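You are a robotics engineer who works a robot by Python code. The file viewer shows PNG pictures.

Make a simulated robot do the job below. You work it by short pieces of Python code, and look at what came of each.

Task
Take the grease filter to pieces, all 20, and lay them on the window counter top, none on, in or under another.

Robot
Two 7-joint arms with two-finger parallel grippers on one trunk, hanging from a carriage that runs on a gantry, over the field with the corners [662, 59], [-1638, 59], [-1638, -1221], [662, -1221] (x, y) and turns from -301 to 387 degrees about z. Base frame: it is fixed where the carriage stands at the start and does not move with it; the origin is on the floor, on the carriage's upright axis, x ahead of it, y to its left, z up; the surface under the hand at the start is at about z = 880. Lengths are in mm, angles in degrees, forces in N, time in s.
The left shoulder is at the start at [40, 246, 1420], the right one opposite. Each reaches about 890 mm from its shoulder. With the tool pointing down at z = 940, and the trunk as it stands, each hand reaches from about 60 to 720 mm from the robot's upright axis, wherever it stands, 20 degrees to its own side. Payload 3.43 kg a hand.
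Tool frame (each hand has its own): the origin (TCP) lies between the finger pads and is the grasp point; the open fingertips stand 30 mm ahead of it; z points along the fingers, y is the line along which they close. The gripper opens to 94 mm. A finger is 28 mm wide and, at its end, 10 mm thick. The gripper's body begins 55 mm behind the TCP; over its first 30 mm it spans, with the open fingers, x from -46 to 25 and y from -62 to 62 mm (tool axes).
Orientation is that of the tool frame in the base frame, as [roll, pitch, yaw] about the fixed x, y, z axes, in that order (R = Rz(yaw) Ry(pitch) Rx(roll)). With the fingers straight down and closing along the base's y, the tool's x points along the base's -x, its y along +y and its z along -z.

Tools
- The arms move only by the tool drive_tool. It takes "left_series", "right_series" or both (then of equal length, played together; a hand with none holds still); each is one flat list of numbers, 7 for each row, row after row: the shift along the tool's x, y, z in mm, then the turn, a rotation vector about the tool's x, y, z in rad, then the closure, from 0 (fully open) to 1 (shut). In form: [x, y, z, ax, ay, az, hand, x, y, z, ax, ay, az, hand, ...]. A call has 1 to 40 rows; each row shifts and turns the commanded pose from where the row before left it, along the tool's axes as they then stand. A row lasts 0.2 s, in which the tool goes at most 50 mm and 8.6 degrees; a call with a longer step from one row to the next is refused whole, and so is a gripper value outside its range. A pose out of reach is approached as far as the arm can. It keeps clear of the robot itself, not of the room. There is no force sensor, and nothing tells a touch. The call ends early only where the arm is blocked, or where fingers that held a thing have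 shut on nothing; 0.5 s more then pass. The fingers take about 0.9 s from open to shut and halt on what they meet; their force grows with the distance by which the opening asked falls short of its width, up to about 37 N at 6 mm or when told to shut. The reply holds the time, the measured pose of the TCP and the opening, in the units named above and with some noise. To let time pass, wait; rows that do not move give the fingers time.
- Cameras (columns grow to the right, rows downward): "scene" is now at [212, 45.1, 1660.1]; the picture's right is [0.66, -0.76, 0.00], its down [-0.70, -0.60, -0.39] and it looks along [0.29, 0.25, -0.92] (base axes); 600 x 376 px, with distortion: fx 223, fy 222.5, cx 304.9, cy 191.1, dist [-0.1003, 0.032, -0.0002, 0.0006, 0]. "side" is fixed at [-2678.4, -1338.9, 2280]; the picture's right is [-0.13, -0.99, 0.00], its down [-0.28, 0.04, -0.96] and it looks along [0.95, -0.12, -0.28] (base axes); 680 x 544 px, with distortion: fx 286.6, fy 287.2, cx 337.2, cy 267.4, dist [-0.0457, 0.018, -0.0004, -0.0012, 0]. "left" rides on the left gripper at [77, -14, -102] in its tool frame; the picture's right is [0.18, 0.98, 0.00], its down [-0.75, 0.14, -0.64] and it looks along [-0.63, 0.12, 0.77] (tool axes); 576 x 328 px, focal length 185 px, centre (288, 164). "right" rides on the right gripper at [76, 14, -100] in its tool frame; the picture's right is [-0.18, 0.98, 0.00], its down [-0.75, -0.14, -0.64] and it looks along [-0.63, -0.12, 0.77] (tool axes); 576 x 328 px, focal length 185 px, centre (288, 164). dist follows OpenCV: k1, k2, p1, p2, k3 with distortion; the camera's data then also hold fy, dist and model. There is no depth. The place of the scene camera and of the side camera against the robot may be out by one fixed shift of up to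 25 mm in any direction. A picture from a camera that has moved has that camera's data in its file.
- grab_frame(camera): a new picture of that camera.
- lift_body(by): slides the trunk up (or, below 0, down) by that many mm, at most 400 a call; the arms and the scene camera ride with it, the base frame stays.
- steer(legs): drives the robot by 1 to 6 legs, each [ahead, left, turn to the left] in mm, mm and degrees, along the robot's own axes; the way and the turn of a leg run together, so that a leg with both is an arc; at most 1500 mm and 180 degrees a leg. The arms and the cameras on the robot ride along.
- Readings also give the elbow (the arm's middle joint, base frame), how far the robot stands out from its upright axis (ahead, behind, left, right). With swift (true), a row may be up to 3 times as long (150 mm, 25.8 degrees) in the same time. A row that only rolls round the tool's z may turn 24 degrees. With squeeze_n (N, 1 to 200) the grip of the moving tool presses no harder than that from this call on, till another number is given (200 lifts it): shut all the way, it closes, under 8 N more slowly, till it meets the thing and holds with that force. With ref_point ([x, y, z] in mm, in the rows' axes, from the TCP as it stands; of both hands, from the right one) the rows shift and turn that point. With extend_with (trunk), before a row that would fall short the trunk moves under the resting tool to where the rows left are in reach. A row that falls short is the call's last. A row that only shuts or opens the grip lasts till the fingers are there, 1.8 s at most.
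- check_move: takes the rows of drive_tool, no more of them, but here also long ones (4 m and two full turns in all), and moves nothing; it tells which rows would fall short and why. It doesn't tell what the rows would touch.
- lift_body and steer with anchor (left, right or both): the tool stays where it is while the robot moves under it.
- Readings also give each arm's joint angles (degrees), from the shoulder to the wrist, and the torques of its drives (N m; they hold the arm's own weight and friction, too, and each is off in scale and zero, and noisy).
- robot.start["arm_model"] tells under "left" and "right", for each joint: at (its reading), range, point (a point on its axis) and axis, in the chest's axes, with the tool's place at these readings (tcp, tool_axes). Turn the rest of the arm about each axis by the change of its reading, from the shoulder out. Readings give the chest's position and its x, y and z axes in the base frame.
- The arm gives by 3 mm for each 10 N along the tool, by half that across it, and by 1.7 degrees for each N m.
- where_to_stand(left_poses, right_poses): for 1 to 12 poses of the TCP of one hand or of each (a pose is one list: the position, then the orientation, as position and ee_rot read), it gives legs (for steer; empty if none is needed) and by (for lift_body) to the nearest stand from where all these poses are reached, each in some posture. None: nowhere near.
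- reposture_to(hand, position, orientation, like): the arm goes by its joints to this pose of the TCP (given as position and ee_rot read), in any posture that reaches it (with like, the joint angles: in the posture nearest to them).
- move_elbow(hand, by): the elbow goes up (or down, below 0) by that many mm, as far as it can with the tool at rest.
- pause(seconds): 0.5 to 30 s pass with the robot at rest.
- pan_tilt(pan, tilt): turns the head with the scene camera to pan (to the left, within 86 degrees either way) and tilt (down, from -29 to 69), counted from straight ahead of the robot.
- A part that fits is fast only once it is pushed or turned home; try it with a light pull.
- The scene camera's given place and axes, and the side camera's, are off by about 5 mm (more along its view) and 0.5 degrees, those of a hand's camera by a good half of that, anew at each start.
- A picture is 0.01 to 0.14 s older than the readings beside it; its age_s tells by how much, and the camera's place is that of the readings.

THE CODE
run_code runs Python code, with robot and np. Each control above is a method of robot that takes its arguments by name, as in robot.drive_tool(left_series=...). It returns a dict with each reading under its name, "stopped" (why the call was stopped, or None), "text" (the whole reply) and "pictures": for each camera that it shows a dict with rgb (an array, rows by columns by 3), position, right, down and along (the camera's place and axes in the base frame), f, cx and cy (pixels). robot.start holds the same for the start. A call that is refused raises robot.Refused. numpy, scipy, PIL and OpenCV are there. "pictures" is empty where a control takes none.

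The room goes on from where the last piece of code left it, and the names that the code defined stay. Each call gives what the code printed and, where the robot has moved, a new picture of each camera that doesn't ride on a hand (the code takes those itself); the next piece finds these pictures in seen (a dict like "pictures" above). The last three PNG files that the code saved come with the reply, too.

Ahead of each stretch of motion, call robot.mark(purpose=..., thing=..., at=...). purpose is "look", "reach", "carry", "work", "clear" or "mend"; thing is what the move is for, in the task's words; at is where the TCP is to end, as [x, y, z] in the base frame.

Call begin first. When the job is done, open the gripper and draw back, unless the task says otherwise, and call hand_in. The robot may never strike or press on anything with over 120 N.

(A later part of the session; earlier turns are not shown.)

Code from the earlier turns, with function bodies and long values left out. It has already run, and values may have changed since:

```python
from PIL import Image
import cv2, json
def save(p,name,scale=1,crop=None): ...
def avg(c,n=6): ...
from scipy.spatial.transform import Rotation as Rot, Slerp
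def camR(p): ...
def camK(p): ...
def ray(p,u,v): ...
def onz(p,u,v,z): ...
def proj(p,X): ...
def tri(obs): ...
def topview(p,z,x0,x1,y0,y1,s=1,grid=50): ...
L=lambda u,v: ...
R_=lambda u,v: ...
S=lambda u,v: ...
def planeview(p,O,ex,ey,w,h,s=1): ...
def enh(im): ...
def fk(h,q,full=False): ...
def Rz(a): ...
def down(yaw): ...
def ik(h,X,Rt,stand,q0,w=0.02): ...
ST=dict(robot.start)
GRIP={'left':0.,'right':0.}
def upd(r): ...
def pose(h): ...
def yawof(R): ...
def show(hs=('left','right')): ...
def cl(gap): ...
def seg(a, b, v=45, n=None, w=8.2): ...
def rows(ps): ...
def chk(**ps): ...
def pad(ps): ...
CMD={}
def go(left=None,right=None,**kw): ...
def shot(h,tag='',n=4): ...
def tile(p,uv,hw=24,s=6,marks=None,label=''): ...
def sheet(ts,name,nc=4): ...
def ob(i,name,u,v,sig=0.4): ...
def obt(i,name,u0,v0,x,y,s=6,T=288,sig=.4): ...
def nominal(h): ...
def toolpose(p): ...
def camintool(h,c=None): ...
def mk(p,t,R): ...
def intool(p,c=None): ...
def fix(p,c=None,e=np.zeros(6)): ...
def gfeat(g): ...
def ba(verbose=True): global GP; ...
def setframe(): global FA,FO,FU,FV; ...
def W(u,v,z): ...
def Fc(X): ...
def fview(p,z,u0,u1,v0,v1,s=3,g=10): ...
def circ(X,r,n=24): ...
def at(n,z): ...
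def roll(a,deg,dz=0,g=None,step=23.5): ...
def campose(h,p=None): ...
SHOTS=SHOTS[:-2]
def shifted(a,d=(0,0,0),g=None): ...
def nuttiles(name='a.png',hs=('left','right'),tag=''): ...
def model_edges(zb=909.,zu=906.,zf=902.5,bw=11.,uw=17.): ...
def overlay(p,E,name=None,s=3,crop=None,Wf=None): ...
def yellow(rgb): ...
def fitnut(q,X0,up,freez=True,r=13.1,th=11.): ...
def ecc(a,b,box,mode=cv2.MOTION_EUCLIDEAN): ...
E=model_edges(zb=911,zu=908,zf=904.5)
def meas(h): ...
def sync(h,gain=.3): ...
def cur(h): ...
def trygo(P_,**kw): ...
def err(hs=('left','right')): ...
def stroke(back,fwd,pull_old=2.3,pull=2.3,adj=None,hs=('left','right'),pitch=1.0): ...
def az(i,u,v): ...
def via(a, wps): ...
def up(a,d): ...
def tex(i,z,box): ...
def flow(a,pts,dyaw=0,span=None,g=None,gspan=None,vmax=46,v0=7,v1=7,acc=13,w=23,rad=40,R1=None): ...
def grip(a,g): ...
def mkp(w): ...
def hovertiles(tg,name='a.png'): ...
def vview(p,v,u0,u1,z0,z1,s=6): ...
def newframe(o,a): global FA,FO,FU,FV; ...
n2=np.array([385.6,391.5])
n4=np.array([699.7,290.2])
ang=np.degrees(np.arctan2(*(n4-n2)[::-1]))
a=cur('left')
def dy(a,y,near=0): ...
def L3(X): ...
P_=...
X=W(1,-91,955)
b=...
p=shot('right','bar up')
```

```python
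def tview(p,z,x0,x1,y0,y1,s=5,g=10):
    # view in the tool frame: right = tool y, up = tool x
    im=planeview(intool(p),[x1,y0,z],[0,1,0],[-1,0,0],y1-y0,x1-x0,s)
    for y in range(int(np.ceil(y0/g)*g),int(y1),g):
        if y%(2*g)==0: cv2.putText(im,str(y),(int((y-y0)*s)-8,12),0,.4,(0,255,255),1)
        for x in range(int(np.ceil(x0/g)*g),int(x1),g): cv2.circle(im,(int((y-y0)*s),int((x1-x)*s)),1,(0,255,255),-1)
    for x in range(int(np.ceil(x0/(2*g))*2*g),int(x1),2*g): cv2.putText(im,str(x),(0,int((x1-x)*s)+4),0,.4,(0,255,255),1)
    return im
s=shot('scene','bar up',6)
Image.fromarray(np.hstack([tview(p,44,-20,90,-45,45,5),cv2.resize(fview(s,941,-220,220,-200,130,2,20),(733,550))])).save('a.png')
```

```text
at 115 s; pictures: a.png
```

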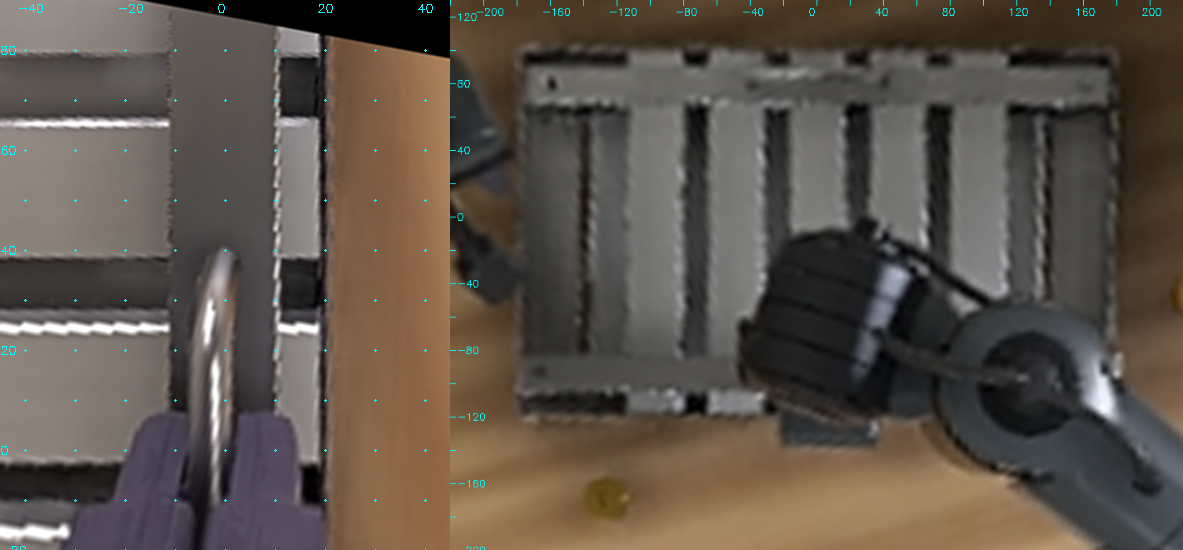

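```python
sync('right',.5); b=cur('right')
trygo({'right':flow(b,[[462,50,983],[462,50,926]],10,(0,1.5),w=8.2,v1=4,rad=40)}); show('right'); err('right')
p=shot('right','bar down'); Image.fromarray(tview(p,44,-20,90,-45,45,4)).save('a.png')
```

```text
right [463.4  50.1 925. ] yaw 352.0 z [0.001, -0.004, -1.0] gap 6.3 q [-8.2, 17.7, -56.8, 100.6, -17.5, -81.1, -6.9] tq [3.84, -3.23, 0.54, 13.24, -0.09, 0.06, 0.12] el [767.2, -118.5, 1201.3]
t 117.1 stand [442.9, -119.8, 89.5] chest [444.4, -125.2, 1528.9]
right cmd [462.  50. 926.] meas-cmd [ 2.32 -0.87 -1.19]
at 117 s; pictures: scene, side, a.png
```

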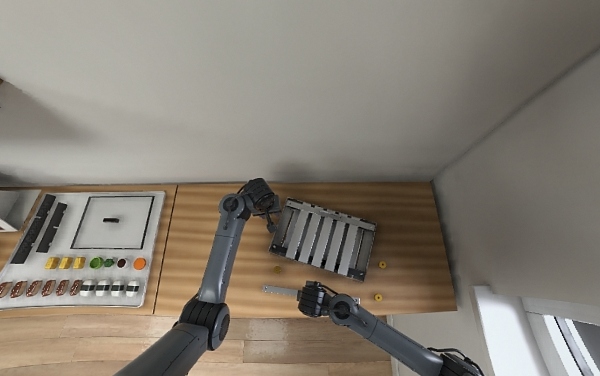

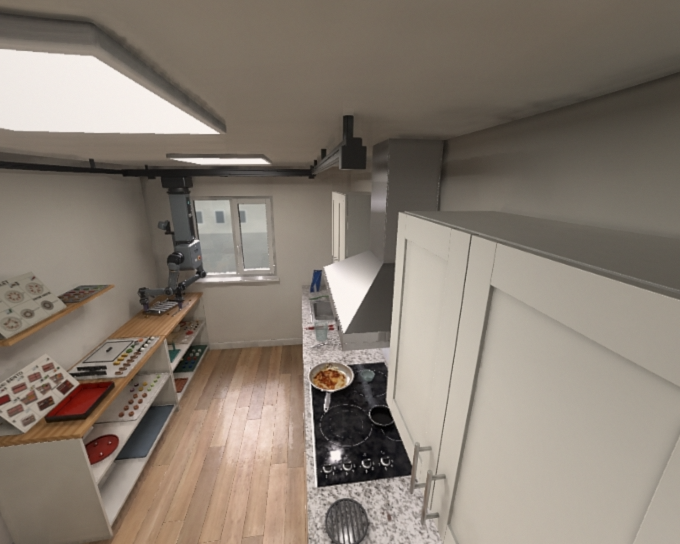

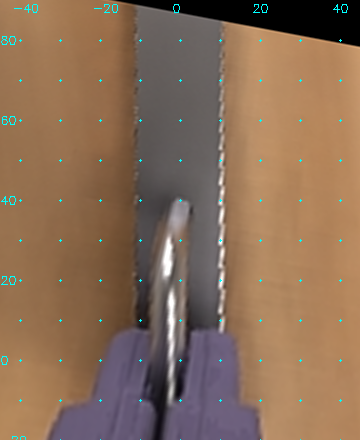

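```python
sync('right',.5); b=cur('right')
robot.mark(purpose='clear',thing='grease filter: near clamp bar',at=L3(up(b,25)))
c=shifted(b,(0,0,-1)); go(right=[b]+grip(c,cl(24))); show('right')
p2=shot('right','bar released'); Image.fromarray(np.hstack([tview(p,44,-20,90,-45,45,4),tview(p2,44,-20,90,-45,45,4)])).save('b.png')
b=cur('right')
robot.mark(purpose='reach',thing='grease filter: far clamp bar',at=L3(W(0,90,955)))
trygo({'right':flow(b,[up(b,22),[*b[0][:2],985],W(0,90.5,992),W(0,90.5,978)],dy(b,FA),(1,3),w=8.2)}); show('right'); err('right')
p=shot('right','far bar'); Image.fromarray(fview(p,936,-80,100,50,130,5)).save('a.png')
```

```text
right [462.5  49.8 927. ] yaw 352.0 z [0.001, -0.002, -1.0] gap 24.3 q [-8.2, 17.7, -56.7, 100.6, -17.5, -81.1, -7.0] tq [2.9, -3.14, 0.69, 12.03, -0.18, 0.02, 0.06] el [767.2, -118.5, 1201.3]
t 117.9 stand [442.9, -119.8, 89.5] chest [444.4, -125.1, 1529.0]
right [539.5 343.3 979.9] yaw 342.1 z [-0.001, 0.004, -1.0] gap 24.3 q [11.4, -3.1, -16.1, 77.6, -22.7, -89.2, -33.8] tq [11.9, -3.62, -0.05, 12.28, -0.08, 0.07, 0.13] el [665.7, 11.6, 1202.7]
t 120.6 stand [442.9, -119.8, 89.5] chest [444.4, -125.1, 1528.9]
right cmd [542.8  341.33 978.  ] meas-cmd [-2.23  1.19  2.55]
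at 121 s; pictures: scene, side, b.png, a.png
```

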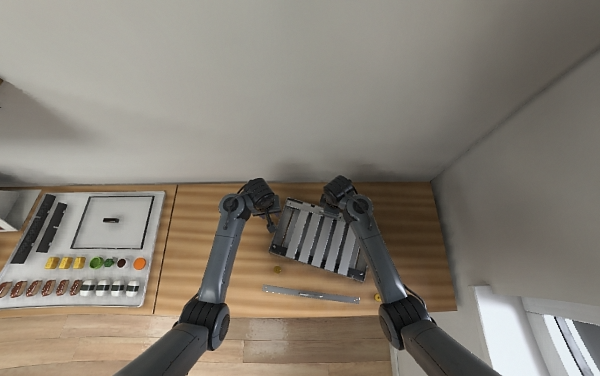

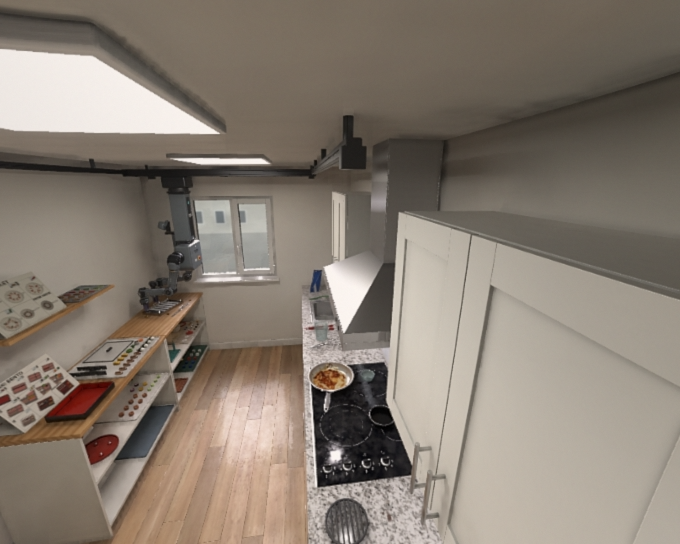

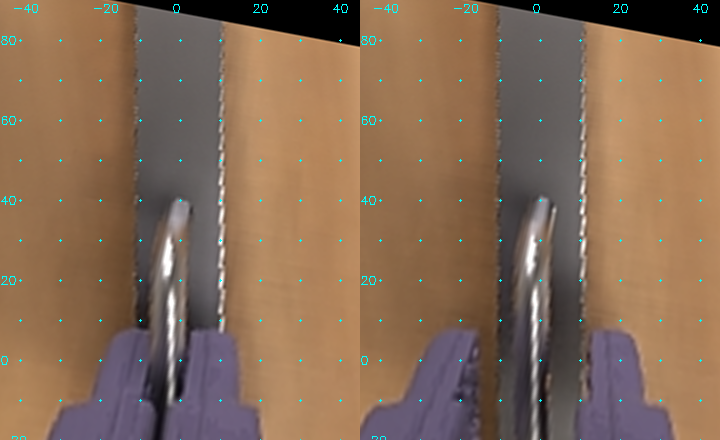

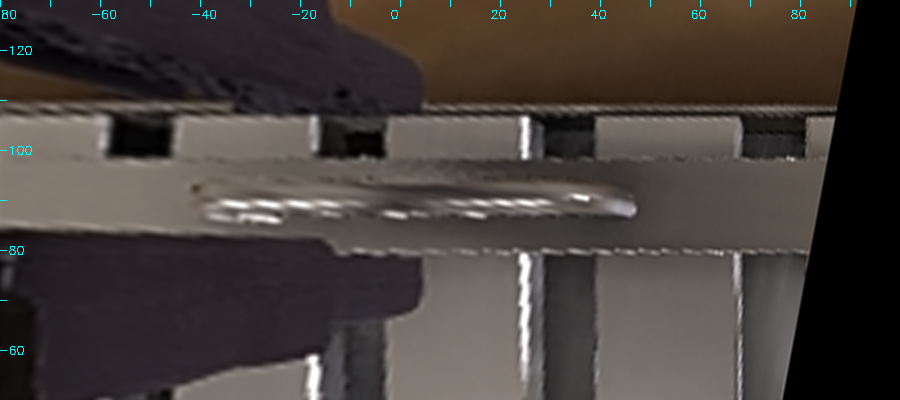

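```python
sync('right',.8)
b=cur('right'); X=W(0.5,90.3,955)
p=via(b,[(X+[0,0,10],FA,cl(21),1),(X,None,cl(18),1)]); p+=[shifted(p[-1],g=1)]
trygo({'right':p}); show('right'); err('right')
assert 3<ST['right_finger_gap']<10
robot.mark(purpose='carry',thing='grease filter: far clamp bar',at=L3(W(15,160,924)))
b=cur('right'); zg=meas('right')[0][2]
p=[shifted(b,(0,0,d)) for d in (0,4,11,20)]
p+=flow(p[-1],[up(b,36),W(15,160,985),W(15,160,924)],v1=4,rad=30,v0=10)[1:]
trygo({'right':p}); show('right'); err('right')
p=shot('right','far bar down'); save(p,'a.png',2)
def uview(p,u,v0,v1,z0,z1,s=6):
    im=planeview(fix(p),W(u,v0,z1),FV,[0,0,-1],v1-v0,z1-z0,s)
    for v in range(int(np.ceil(v0/10)*10),int(v1),10):
        cv2.putText(im,str(v),(int((v-v0)*s),12),0,.4,(0,255,255),1)
        for z in range(int(np.ceil(z0/10)*10),int(z1),10): cv2.circle(im,(int((v-v0)*s),int((z1-z)*s)),1,(0,255,255),-1)
    for z in range(int(np.ceil(z0/10)*10),int(z1),10): cv2.putText(im,str(z),(0,int((z1-z)*s)+4),0,.4,(0,255,255),1)
    return im
pl=shot('left','wait2')
Image.fromarray(np.vstack([uview(pl,-117,-20,120,870,920,7),uview(SHOTS[48],117,-20,120,870,920,7)])).save('b.png')
save(pl,'c.png',4,(0,0,300,200))
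```

```text
right [542.2 342.2 954.2] yaw 342.2 z [0.0, -0.006, -1.0] gap 6.5 q [12.3, -2.1, -17.5, 72.8, -21.9, -85.1, -33.5] tq [11.84, -3.76, 0.04, 12.69, -0.15, 0.18, 0.08] el [669.1, 16.1, 1207.9]
t 121.8 stand [442.9, -119.8, 89.5] chest [444.5, -125.1, 1528.9]
right cmd [543.22 340.98 955.  ] meas-cmd [ 0.09 -0.18 -0.49]
right [578.4 402.7 923.6] yaw 342.2 z [-0.001, -0.003, -1.0] gap 6.5 q [24.2, -1.3, -15.5, 52.0, -20.4, -74.9, -38.4] tq [15.19, -2.78, 1.65, 13.34, -0.22, -0.08, 0.12] el [677.4, 76.1, 1234.0]
t 124.1 stand [442.9, -119.8, 89.5] chest [444.4, -125.2, 1528.9]
right cmd [578.41 402.87 924.  ] meas-cmd [ 0.25 -1.52  0.14]
at 124 s; pictures: scene, side, a.png, b.png, c.png
```

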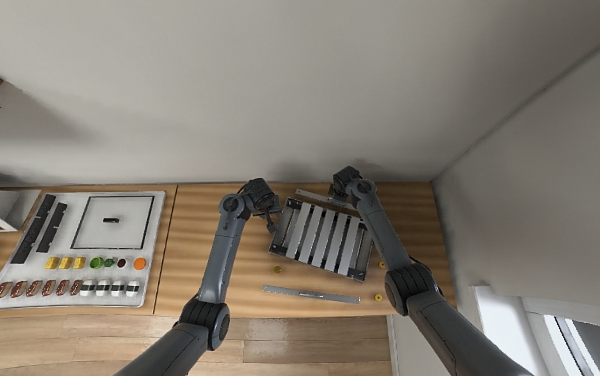

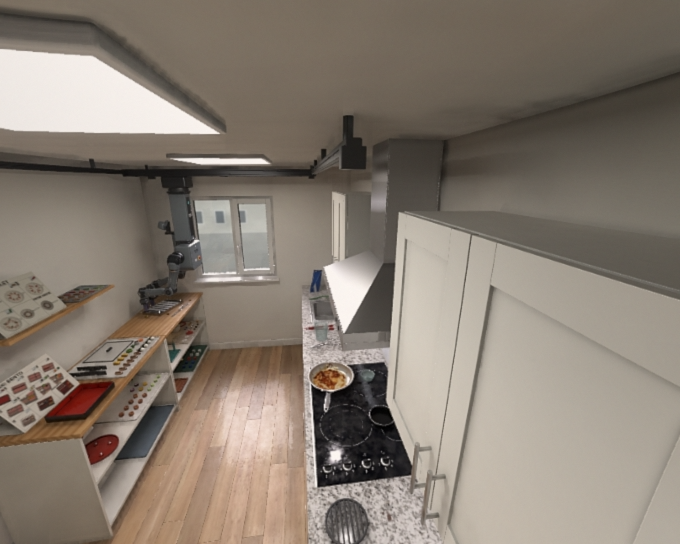

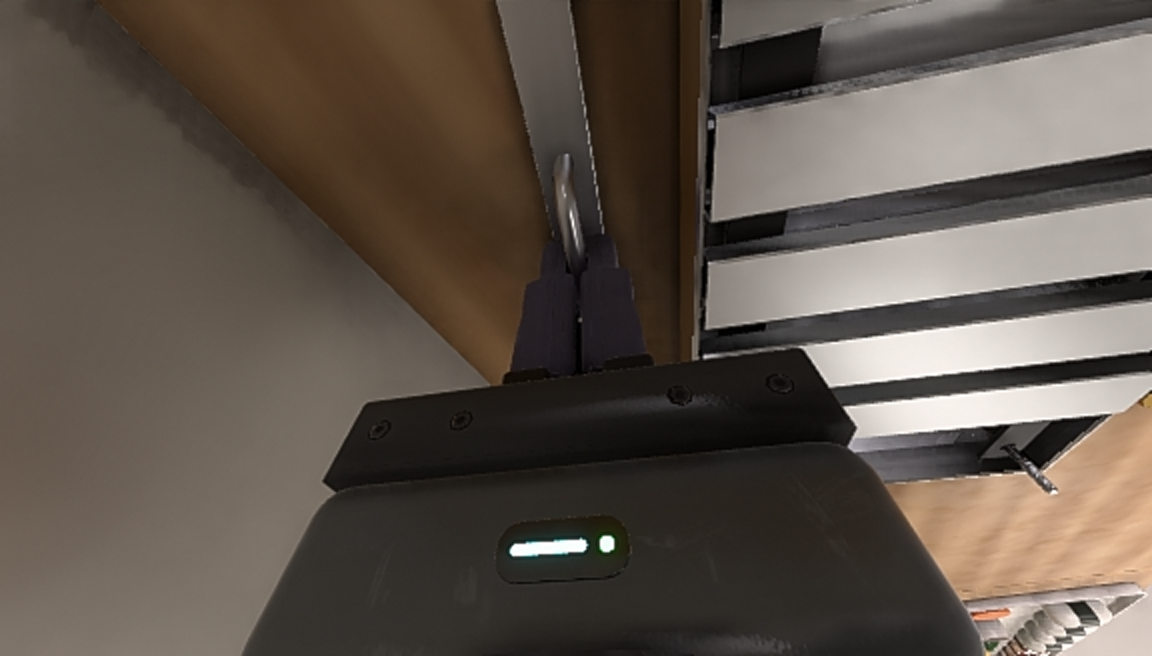

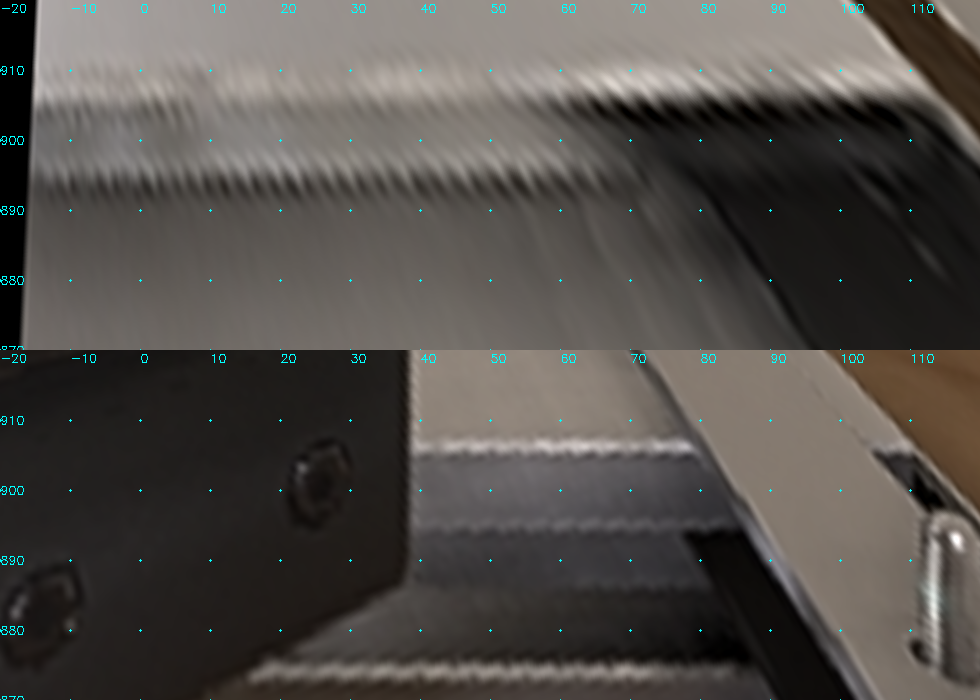

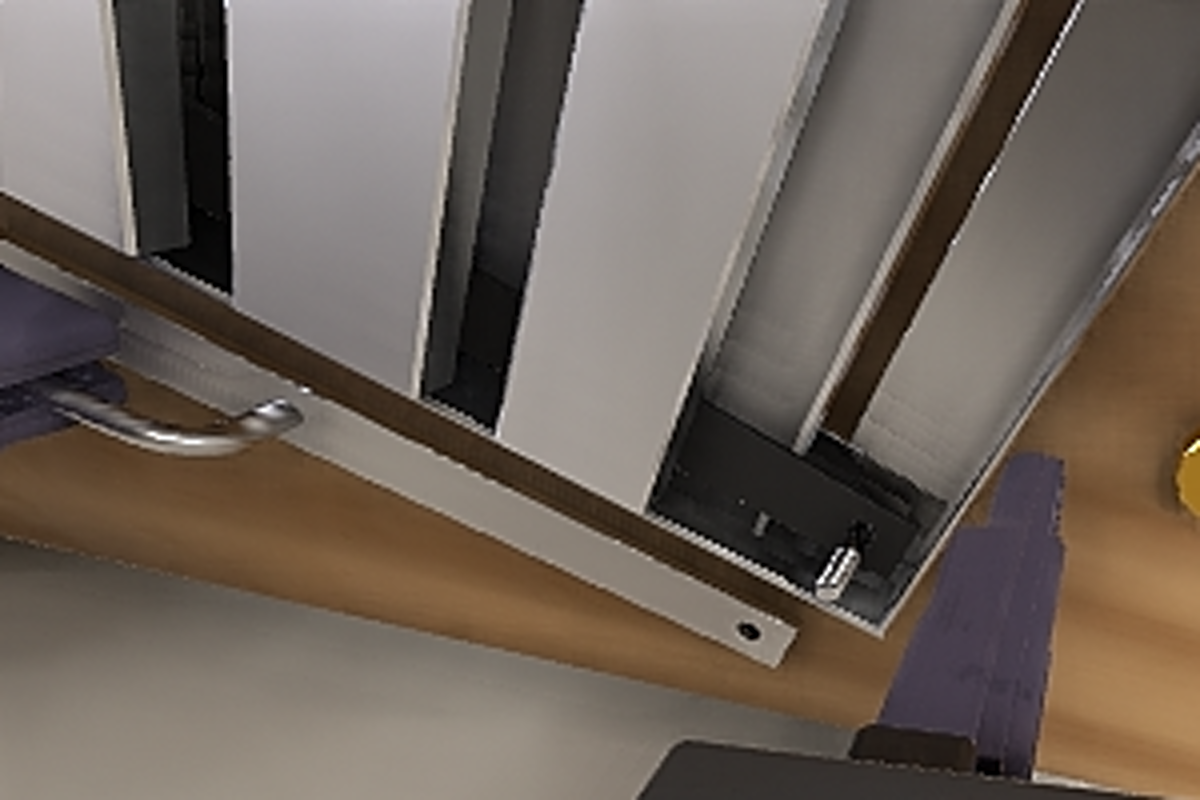

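```python
b=cur('right')
robot.mark(purpose='clear',thing='grease filter: far clamp bar',at=L3(up(b,25)))
go(right=grip(b,cl(24)))
p2=shot('right','bar released')
a=cur('left');b=cur('right'); YB=FA+270
robot.mark(purpose='reach',thing='grease filter: two outer upper baffles',at=L3(W(100,0,928)))
P_={'right':flow(b,[up(b,22),[*b[0][:2],972],W(100,0,972),W(100,0,948)],dy(b,YB),(1,3),g=cl(40),w=8.3),
    'left':flow(a,[W(-100,0,980),W(-100,0,948)],dy(a,YB),(0,1),g=cl(40),w=8.3,vmax=20)}
trygo(P_); show(); err()
def bafview(hs,ztop,name='a.png',s=5,tag='hover'):
    ims=[];out={}
    for h in hs:
        p=shot(h,tag); zt=meas(h)[0][2]-ztop; out[h]=p; p['zt']=zt
        ims.append(tview(p,zt,-30,110,-60,60,s))
    Image.fromarray(np.hstack(ims)).save(name); return out
HP=bafview(('left','right'),907.3)
Image.fromarray(np.hstack([tview(p,44,-20,90,-45,45,3),tview(p2,44,-20,90,-45,45,3)])).save('b.png')
```

```text
left [421.2 285.9 949. ] yaw 252.1 z [0.002, 0.001, -1.0] gap 41.3 q [13.1, -0.1, -28.5, 73.2, -50.0, -81.9, 60.6] tq [12.74, -5.11, 1.12, 9.28, 0.07, 0.08, 0.01] el [217.4, 23.1, 1206.8]
right [607.9 222.9 947.7] yaw 252.3 z [0.001, 0.002, -1.0] gap 40.3 q [-10.7, 2.4, -18.5, 97.4, 18.6, -86.3, 17.1] tq [6.65, -1.94, -0.2, 12.35, -0.16, -0.13, 0.04] el [693.6, -121.5, 1191.4]
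t 128.3 stand [442.9, -119.8, 89.5] chest [444.5, -125.1, 1528.1]
left cmd [419.85 285.89 948.  ] meas-cmd [ 0.04 -0.35  0.84]
right cmd [610.2 224.5 948. ] meas-cmd [-1.74 -2.05 -0.34]
at 128 s; pictures: scene, side, a.png, b.png
```

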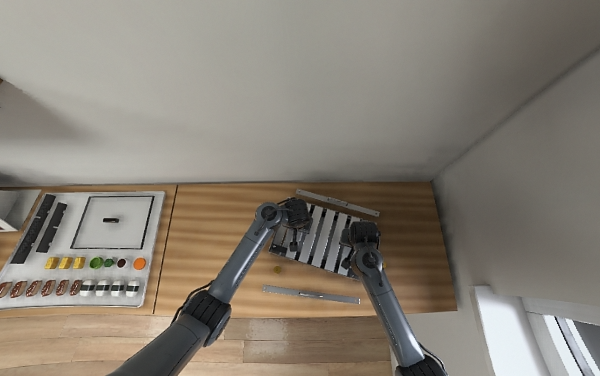

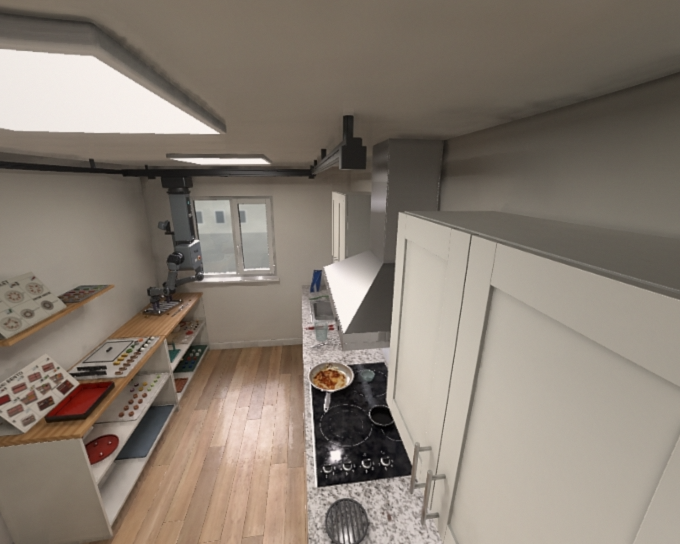

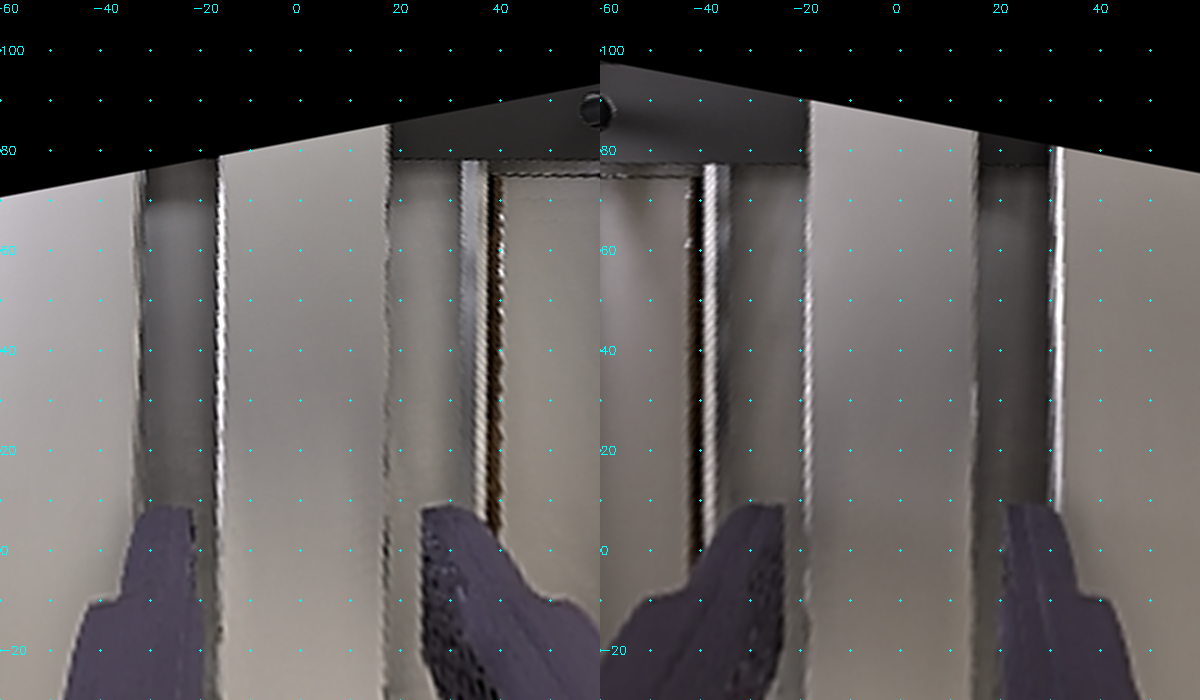

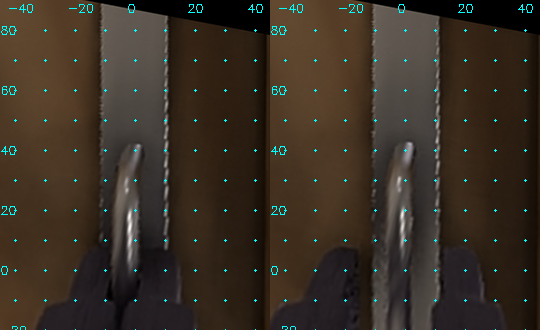

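```python
def descend(h,offx,offy,z,g=1,dyaw=0):
    a=cur(h); X=a[0]+a[1]@np.array([offx,offy,0.]); d=a[0][2]-z; R=down(yawof(a[1])+dyaw)
    p=via(a,[([X[0],X[1],a[0][2]-.3*d],R,None,1),([X[0],X[1],a[0][2]-.7*d],None,None,1),([X[0],X[1],z],None,None,1)])
    if g is not None: p+=[shifted(p[-1],g=g)]
    return p
def carry(a,xy,z,yaw=270,zc=974,first=(3,10,20)):
    p=[a]+[shifted(a,(0,0,d)) for d in first]
    return p+flow(p[-1],[[*a[0][:2],zc+6],[*xy,zc],[*xy,z]],dy(a,yaw),(.8,2.2),w=7,v0=12,v1=4,rad=30,vmax=42)[1:]
for h in GRIP: sync(h,.8)
trygo({'left':descend('left',0,.7,928),'right':descend('right',-1.5,-2,928)}); show(); err()
HP=bafview(('left','right'),907.3,'a.png',3,'gripped')
assert all(31<ST[h+'_finger_gap']<36 for h in GRIP)
robot.mark(purpose='carry',thing='grease filter: two outer upper baffles',at=[95,362,911])
trygo({'left':carry(cur('left'),(95,360),911),'right':carry(cur('right'),(930,240),911)}); show(); err(); print(ST['stands out'])
HP=bafview(('left','right'),890.3,'b.png',3,'placed')
```

```text
left [419.6 286.4 928.1] yaw 251.8 z [0.001, 0.002, -1.0] gap 33.3 q [15.0, 1.5, -32.8, 69.1, -46.3, -77.1, 59.7] tq [12.94, -5.2, 1.38, 9.52, 0.1, 0.18, -0.01] el [206.6, 31.6, 1208.4]
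right [610.6 223.9 928.6] yaw 252.3 z [0.0, -0.0, -1.0] gap 33.3 q [-10.5, 1.1, -16.9, 93.9, 17.7, -83.3, 16.2] tq [6.22, -2.19, 0.23, 11.77, -0.12, -0.19, 0.05] el [685.5, -120.4, 1192.4]
t 130.0 stand [442.9, -119.8, 89.5] chest [444.4, -125.1, 1528.1]
left cmd [419.21 285.82 928.  ] meas-cmd [-0.42  0.05 -0.14]
right cmd [611.17 223.68 928.  ] meas-cmd [ 0.21 -1.03  0.44]
left [ 94.  359.3 912.2] yaw 269.7 z [0.002, -0.003, -1.0] gap 33.3 q [16.9, 17.0, 1.1, 57.1, -48.4, -68.4, 40.5] tq [14.73, 6.38, 2.62, 8.9, -0.01, 0.06, 0.03] el [100.7, 44.6, 1230.8]
right [930.9 241.  910. ] yaw 269.8 z [-0.0, -0.002, -1.0] gap 33.3 q [3.3, 3.4, 35.3, 75.0, -4.5, -79.7, -31.6] tq [7.74, 4.35, 0.5, 11.46, -0.08, -0.22, 0.13] el [731.2, -44.9, 1189.9]
t 133.4 stand [442.9, -119.8, 89.5] chest [443.7, -124.1, 1531.2]
left cmd [ 95. 360. 911.] meas-cmd [-1.16 -0.25  1.17]
right cmd [930. 240. 911.] meas-cmd [ 1.42  0.93 -0.7 ]
[535.0, 94.0, 464.0, 536.0]
at 133 s; pictures: scene, side, a.png, b.png
```

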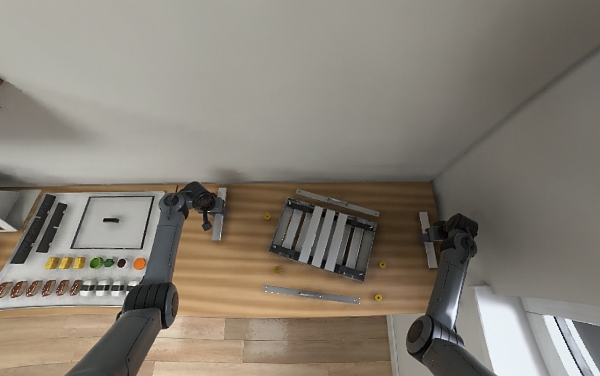

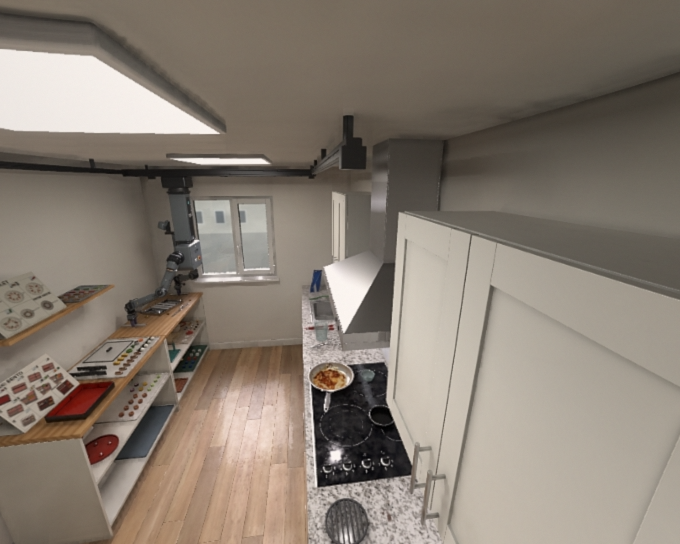

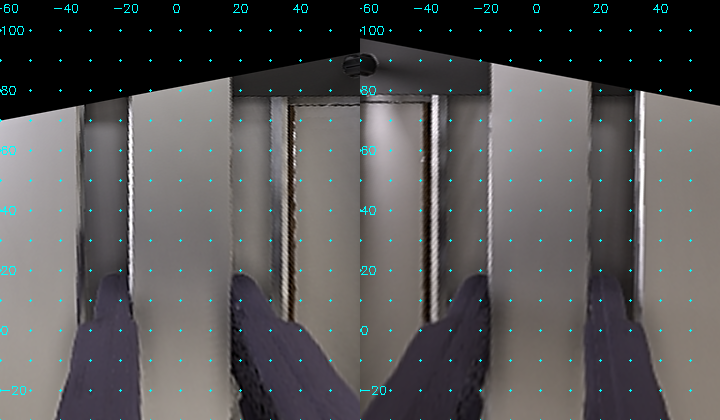

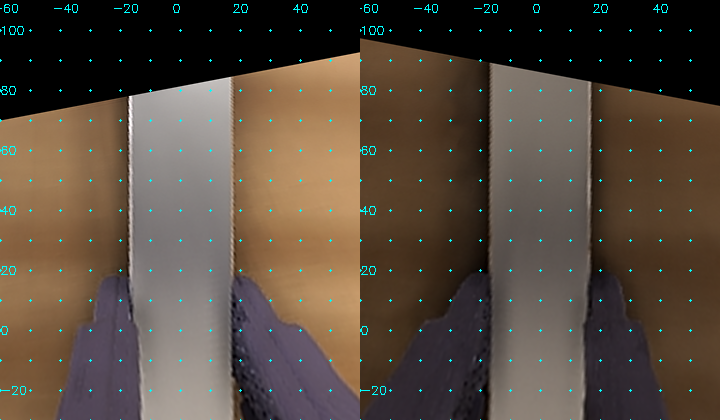

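```python
def reach(a,X,yaw,g=None,zc=972,first=True):
    pts=([up(a,18),[*a[0][:2],zc]] if first else [])+[[X[0],X[1],zc+2],X]
    return flow(a,pts,dy(a,yaw),(1,3) if first else (0,1),g=g,w=8.2,rad=35)
def stagger(P_,late,dmin=195):
    o=[h for h in P_ if h!=late][0]
    for k in range(0,25):
        Q=pad({o:P_[o],late:[P_[late][0]]*k+P_[late]})
        d=[np.linalg.norm((x[0]-y[0])[:2]) for x,y in zip(Q[o],Q[late])]
        if min(d)>=min(dmin,d[0]-1): return Q
    raise RuntimeError('no stagger')
def release(hs,gap=40,thing='grease filter: baffle'):
    robot.mark(purpose='clear',thing=thing,at=L3(up(cur(hs[0]),20)))
    go(**{h:grip(cur(h),cl(gap)) for h in hs})
release(('left','right'))
HP=bafview(('left','right'),890.3,'b.png',3,'released')
for h in GRIP: sync(h,.5)
robot.mark(purpose='reach',thing='grease filter: third upper baffle',at=L3(W(-50,0,928)))
a=cur('left');b=cur('right')
trygo({'left':reach(a,W(-50,0,948),YB),'right':flow(b,[up(b,18),[*b[0][:2],972],W(165,0,974)],dy(b,YB),(1,3),w=8.2,vmax=30)}); show(); err()
HP=bafview(('left',),907.3)
```

```text
left [467.1 269.8 945.5] yaw 252.2 z [-0.003, 0.001, -1.0] gap 40.4 q [15.1, -2.7, -36.0, 69.7, -45.5, -80.9, 63.5] tq [12.29, -6.83, 1.58, 9.55, -0.07, 0.09, -0.03] el [233.4, 29.8, 1210.4]
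right [669.7 202.1 974. ] yaw 252.2 z [0.003, -0.003, -1.0] gap 40.4 q [-16.6, 2.5, -8.5, 106.6, 15.3, -90.0, 10.6] tq [5.38, -1.46, 0.79, 12.19, -0.21, -0.04, 0.01] el [698.5, -152.7, 1198.8]
t 137.5 stand [442.9, -119.8, 89.5] chest [443.6, -125.0, 1530.0]
left cmd [467.44 270.54 948.  ] meas-cmd [-0.49 -0.71 -2.94]
right cmd [672.06 204.55 974.  ] meas-cmd [-1.72 -3.15  0.71]
at 137 s; pictures: scene, side, b.png, a.png
```

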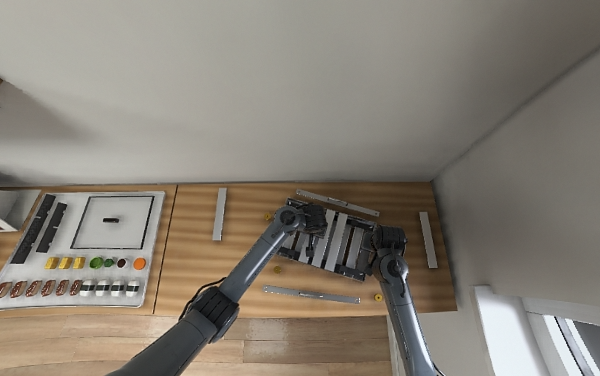

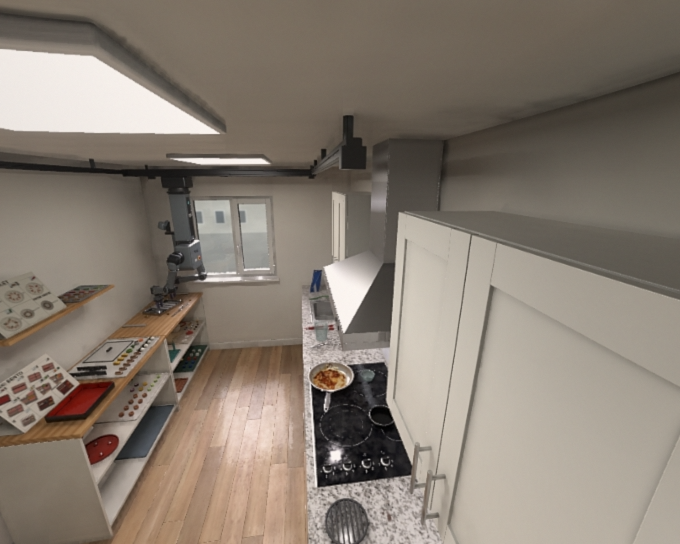

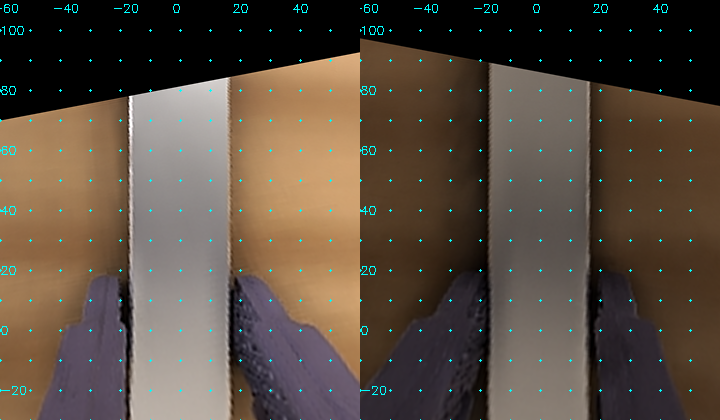

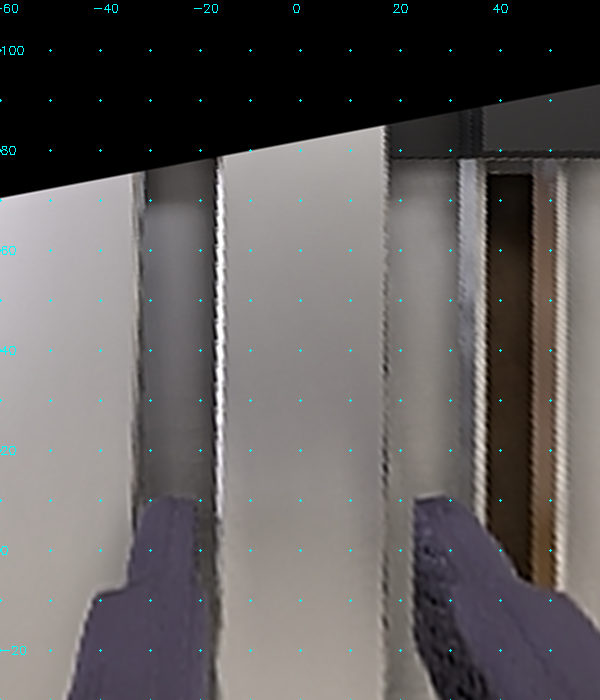

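```python
KF={h:dict(P=np.diag([9.]*3+[.004**2]*3),X=CMD[h][0].copy(),t=None) for h in GRIP}
KF['left']['X']=np.array([95,360,911.]);KF['right']['X']=np.array([930,240,911.])
for h in GRIP: KF[h]['P']=np.diag([1.]*3+[.004**2]*3)
def skew(v): return np.array([[0,-v[2],v[1]],[v[2],0,-v[0]],[-v[1],v[0],0]])
def sync(h,gain=None):
    k=KF[h]
    if k['t']==ST['t']: return
    c=CMD[h]; d=c[0]-k['X']; F=np.eye(6); F[:3,3:]=-skew(d); L=np.linalg.norm(d)
    P=F@k['P']@F.T+np.diag([.1+(.003*L)**2]*3+[.0005**2]*3)
    X,R=meas(h); y=np.r_[X-c[0],Rot.from_matrix(R@c[1].T).as_rotvec()]
    K=P@np.linalg.inv(P+np.diag([.8**2]*3+[.0035**2]*3)); e=K@y
    CMD[h]=(c[0]+e[:3],Rot.from_rotvec(e[3:]).as_matrix()@c[1],c[2]); k.update(P=(np.eye(6)-K)@P,X=CMD[h][0].copy(),t=ST['t'])
def brief(hs=('left','right')):
    for h in hs: print(h,meas(h)[0],'err',meas(h)[0]-CMD[h][0],'gap',ST[h+'_finger_gap'],'tq',ST[h+'_joint torques'][:4],'q5-7',ST[h+'_joint angles'][4:])
for h in GRIP: sync(h)
trygo({'left':descend('left',0,.3,928)}); brief(['left'])
assert 31<ST['left_finger_gap']<36 and meas('left')[0][2]<931
zg=meas('left')[0][2]; sync('left')
robot.mark(purpose='carry',thing='grease filter: third upper baffle',at=[95,112,911])
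trygo(stagger({'left':carry(cur('left'),(95,112),zg-17.3),'right':reach(cur('right'),W(50,0,948),YB,first=False)},'right')); brief()
HP=bafview(('right',),907.3)
```

```text
left [468.67 270.51 928.51] err [1.88 0.46 0.51] gap 33.2 tq [12.56, -7.23, 1.71, 8.79] q5-7 [-42.8, -77.2, 62.9]
left [ 93.74 111.74 910.59] err [-1.26 -0.26 -0.63] gap 33.2 tq [1.65, 3.23, 2.13, 9.04] q5-7 [-49.7, -71.0, 32.0]
right [564.68 242.44 948.25] err [2.07 2.59 0.25] gap 40.4 tq [7.52, -3.42, -0.25, 12.16] q5-7 [18.7, -86.6, 22.8]
at 143 s; pictures: scene, side, a.png
```

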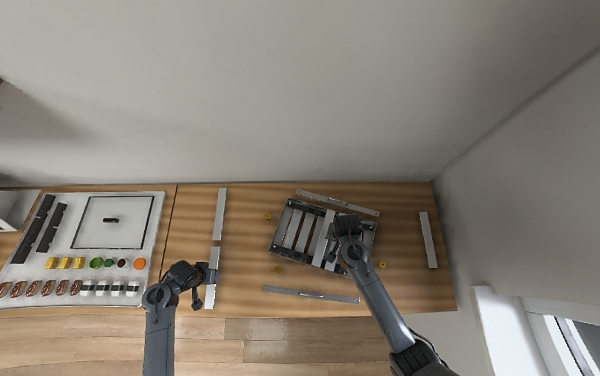

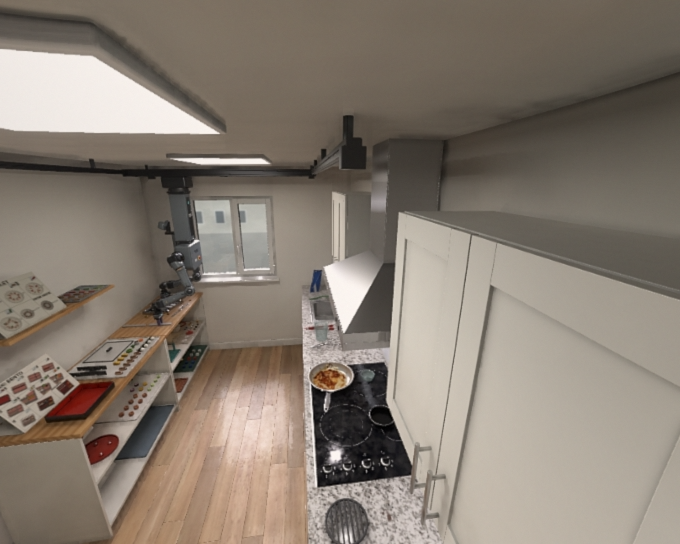

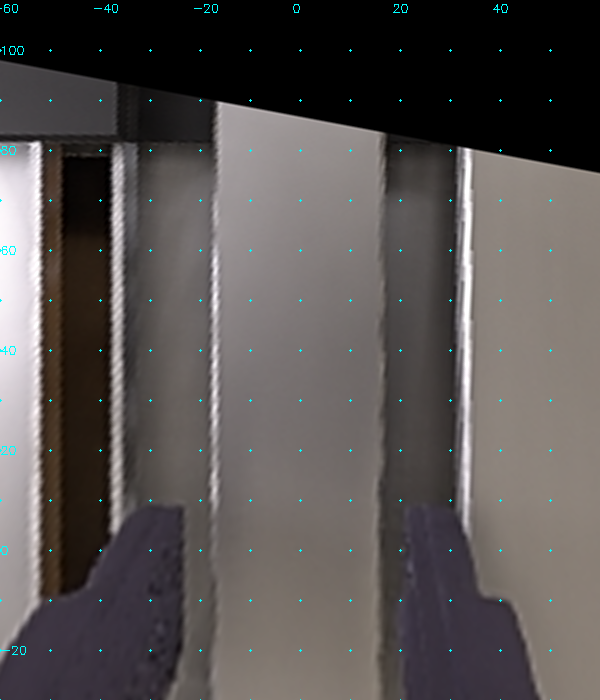

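```python
def pick_release(h,offx,offy,z,relgap=40,lo=31,hi=36,dyaw=0):
    o=[k for k in GRIP if k!=h][0]
    for k in GRIP: sync(k)
    p=descend(h,offx,offy,z,dyaw=dyaw); P_={h:p}
    if relgap: P_[o]=[cur(o)]*(len(p)-1)+[shifted(cur(o),g=cl(relgap))]
    trygo(P_); brief()
    zg=meas(h)[0][2]; assert lo<ST[h+'_finger_gap']<hi and zg<z+3
    sync(h); return (zg+cur(h)[0][2])/2
robot.mark(purpose='reach',thing='grease filter: fourth upper baffle',at=L3(W(50,0,928)))
zg=pick_release('right',2.3,-.6,928)
robot.mark(purpose='carry',thing='grease filter: fourth upper baffle',at=[868,360,911])
trygo(stagger({'right':carry(cur('right'),(868,360),zg-17.3),'left':reach(cur('left'),W(0,0,948),YB)},'left')); brief()
HP=bafview(('left',),907.3)
s=shot('scene','',6); Image.fromarray(fview(s,895,-200,200,-130,130,2.5,20)).save('b.png')
```

```text
left [ 93.53 112.21 910.86] err [-0.51  0.34  0.17] gap 40.2 tq [0.69, 3.47, 1.92, 9.14] q5-7 [-49.8, -71.1, 32.0]
right [564.34 239.49 928.42] err [0.78 0.61 0.42] gap 33.4 tq [7.24, -3.44, 0.02, 11.91] q5-7 [18.1, -83.5, 22.4]
left [514.54 256.68 947.93] err [-0.49  1.49 -0.07] gap 40.2 tq [11.83, -9.14, 1.12, 9.35] q5-7 [-38.4, -81.3, 61.9]
right [867.7  361.57 910.61] err [-0.3   1.57 -0.38] gap 33.4 tq [12.61, 3.48, 0.65, 12.1] q5-7 [-3.7, -75.3, -17.9]
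at 148 s; pictures: scene, side, a.png, b.png
```

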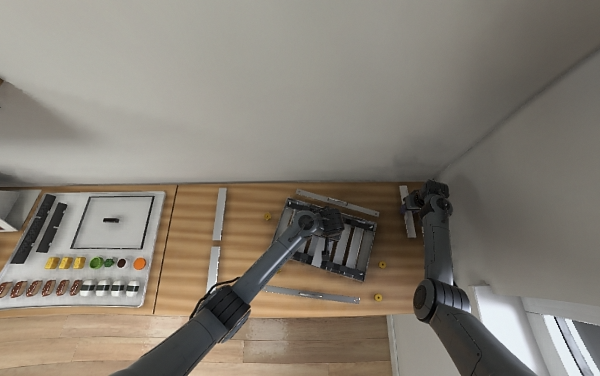

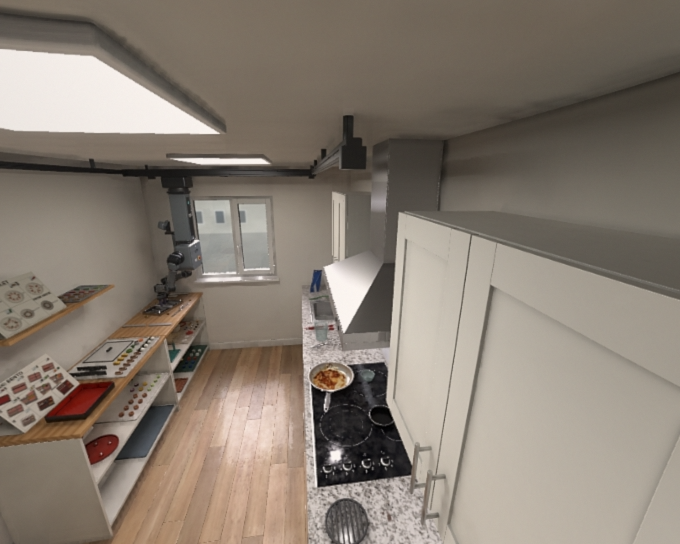

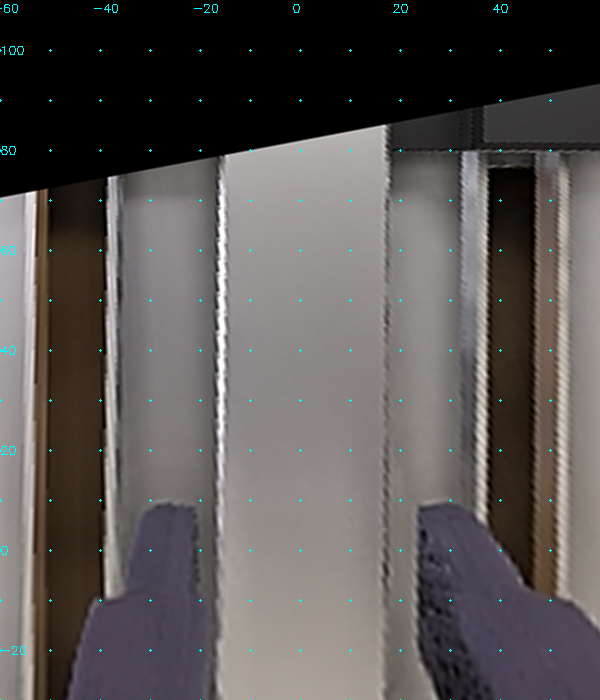

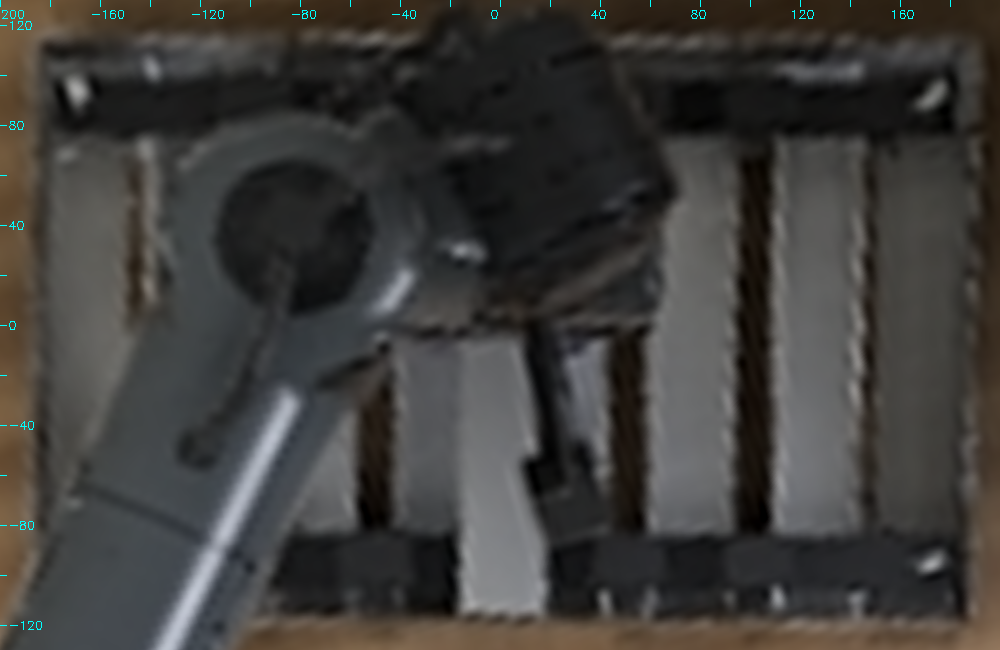

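```python
pl=HP['left']; pr=shot('right','side look',8)
def gam(p,g=.55):
    q=dict(p); q['rgb']=(255*(p['rgb']/255.)**g).astype('u1'); return q
save(gam(pl),'a.png',4,(270,0,576,130))
save(gam(pr),'b.png',6,(376,0,576,170))
print([(i,p['cam'],p['tag']) for i,p in enumerate(SHOTS)][58:])
```

```text
[(58, 'left', 'wait2'), (59, 'right', 'bar released'), (60, 'left', 'hover'), (61, 'right', 'hover'), (62, 'left', 'gripped'), (63, 'right', 'gripped'), (64, 'left', 'placed'), (65, 'right', 'placed'), (66, 'left', 'released'), (67, 'right', 'released'), (68, 'left', 'hover'), (69, 'right', 'hover'), (70, 'left', 'hover'), (71, 'scene', ''), (72, 'right', 'side look')]
at 148 s; pictures: a.png, b.png
```

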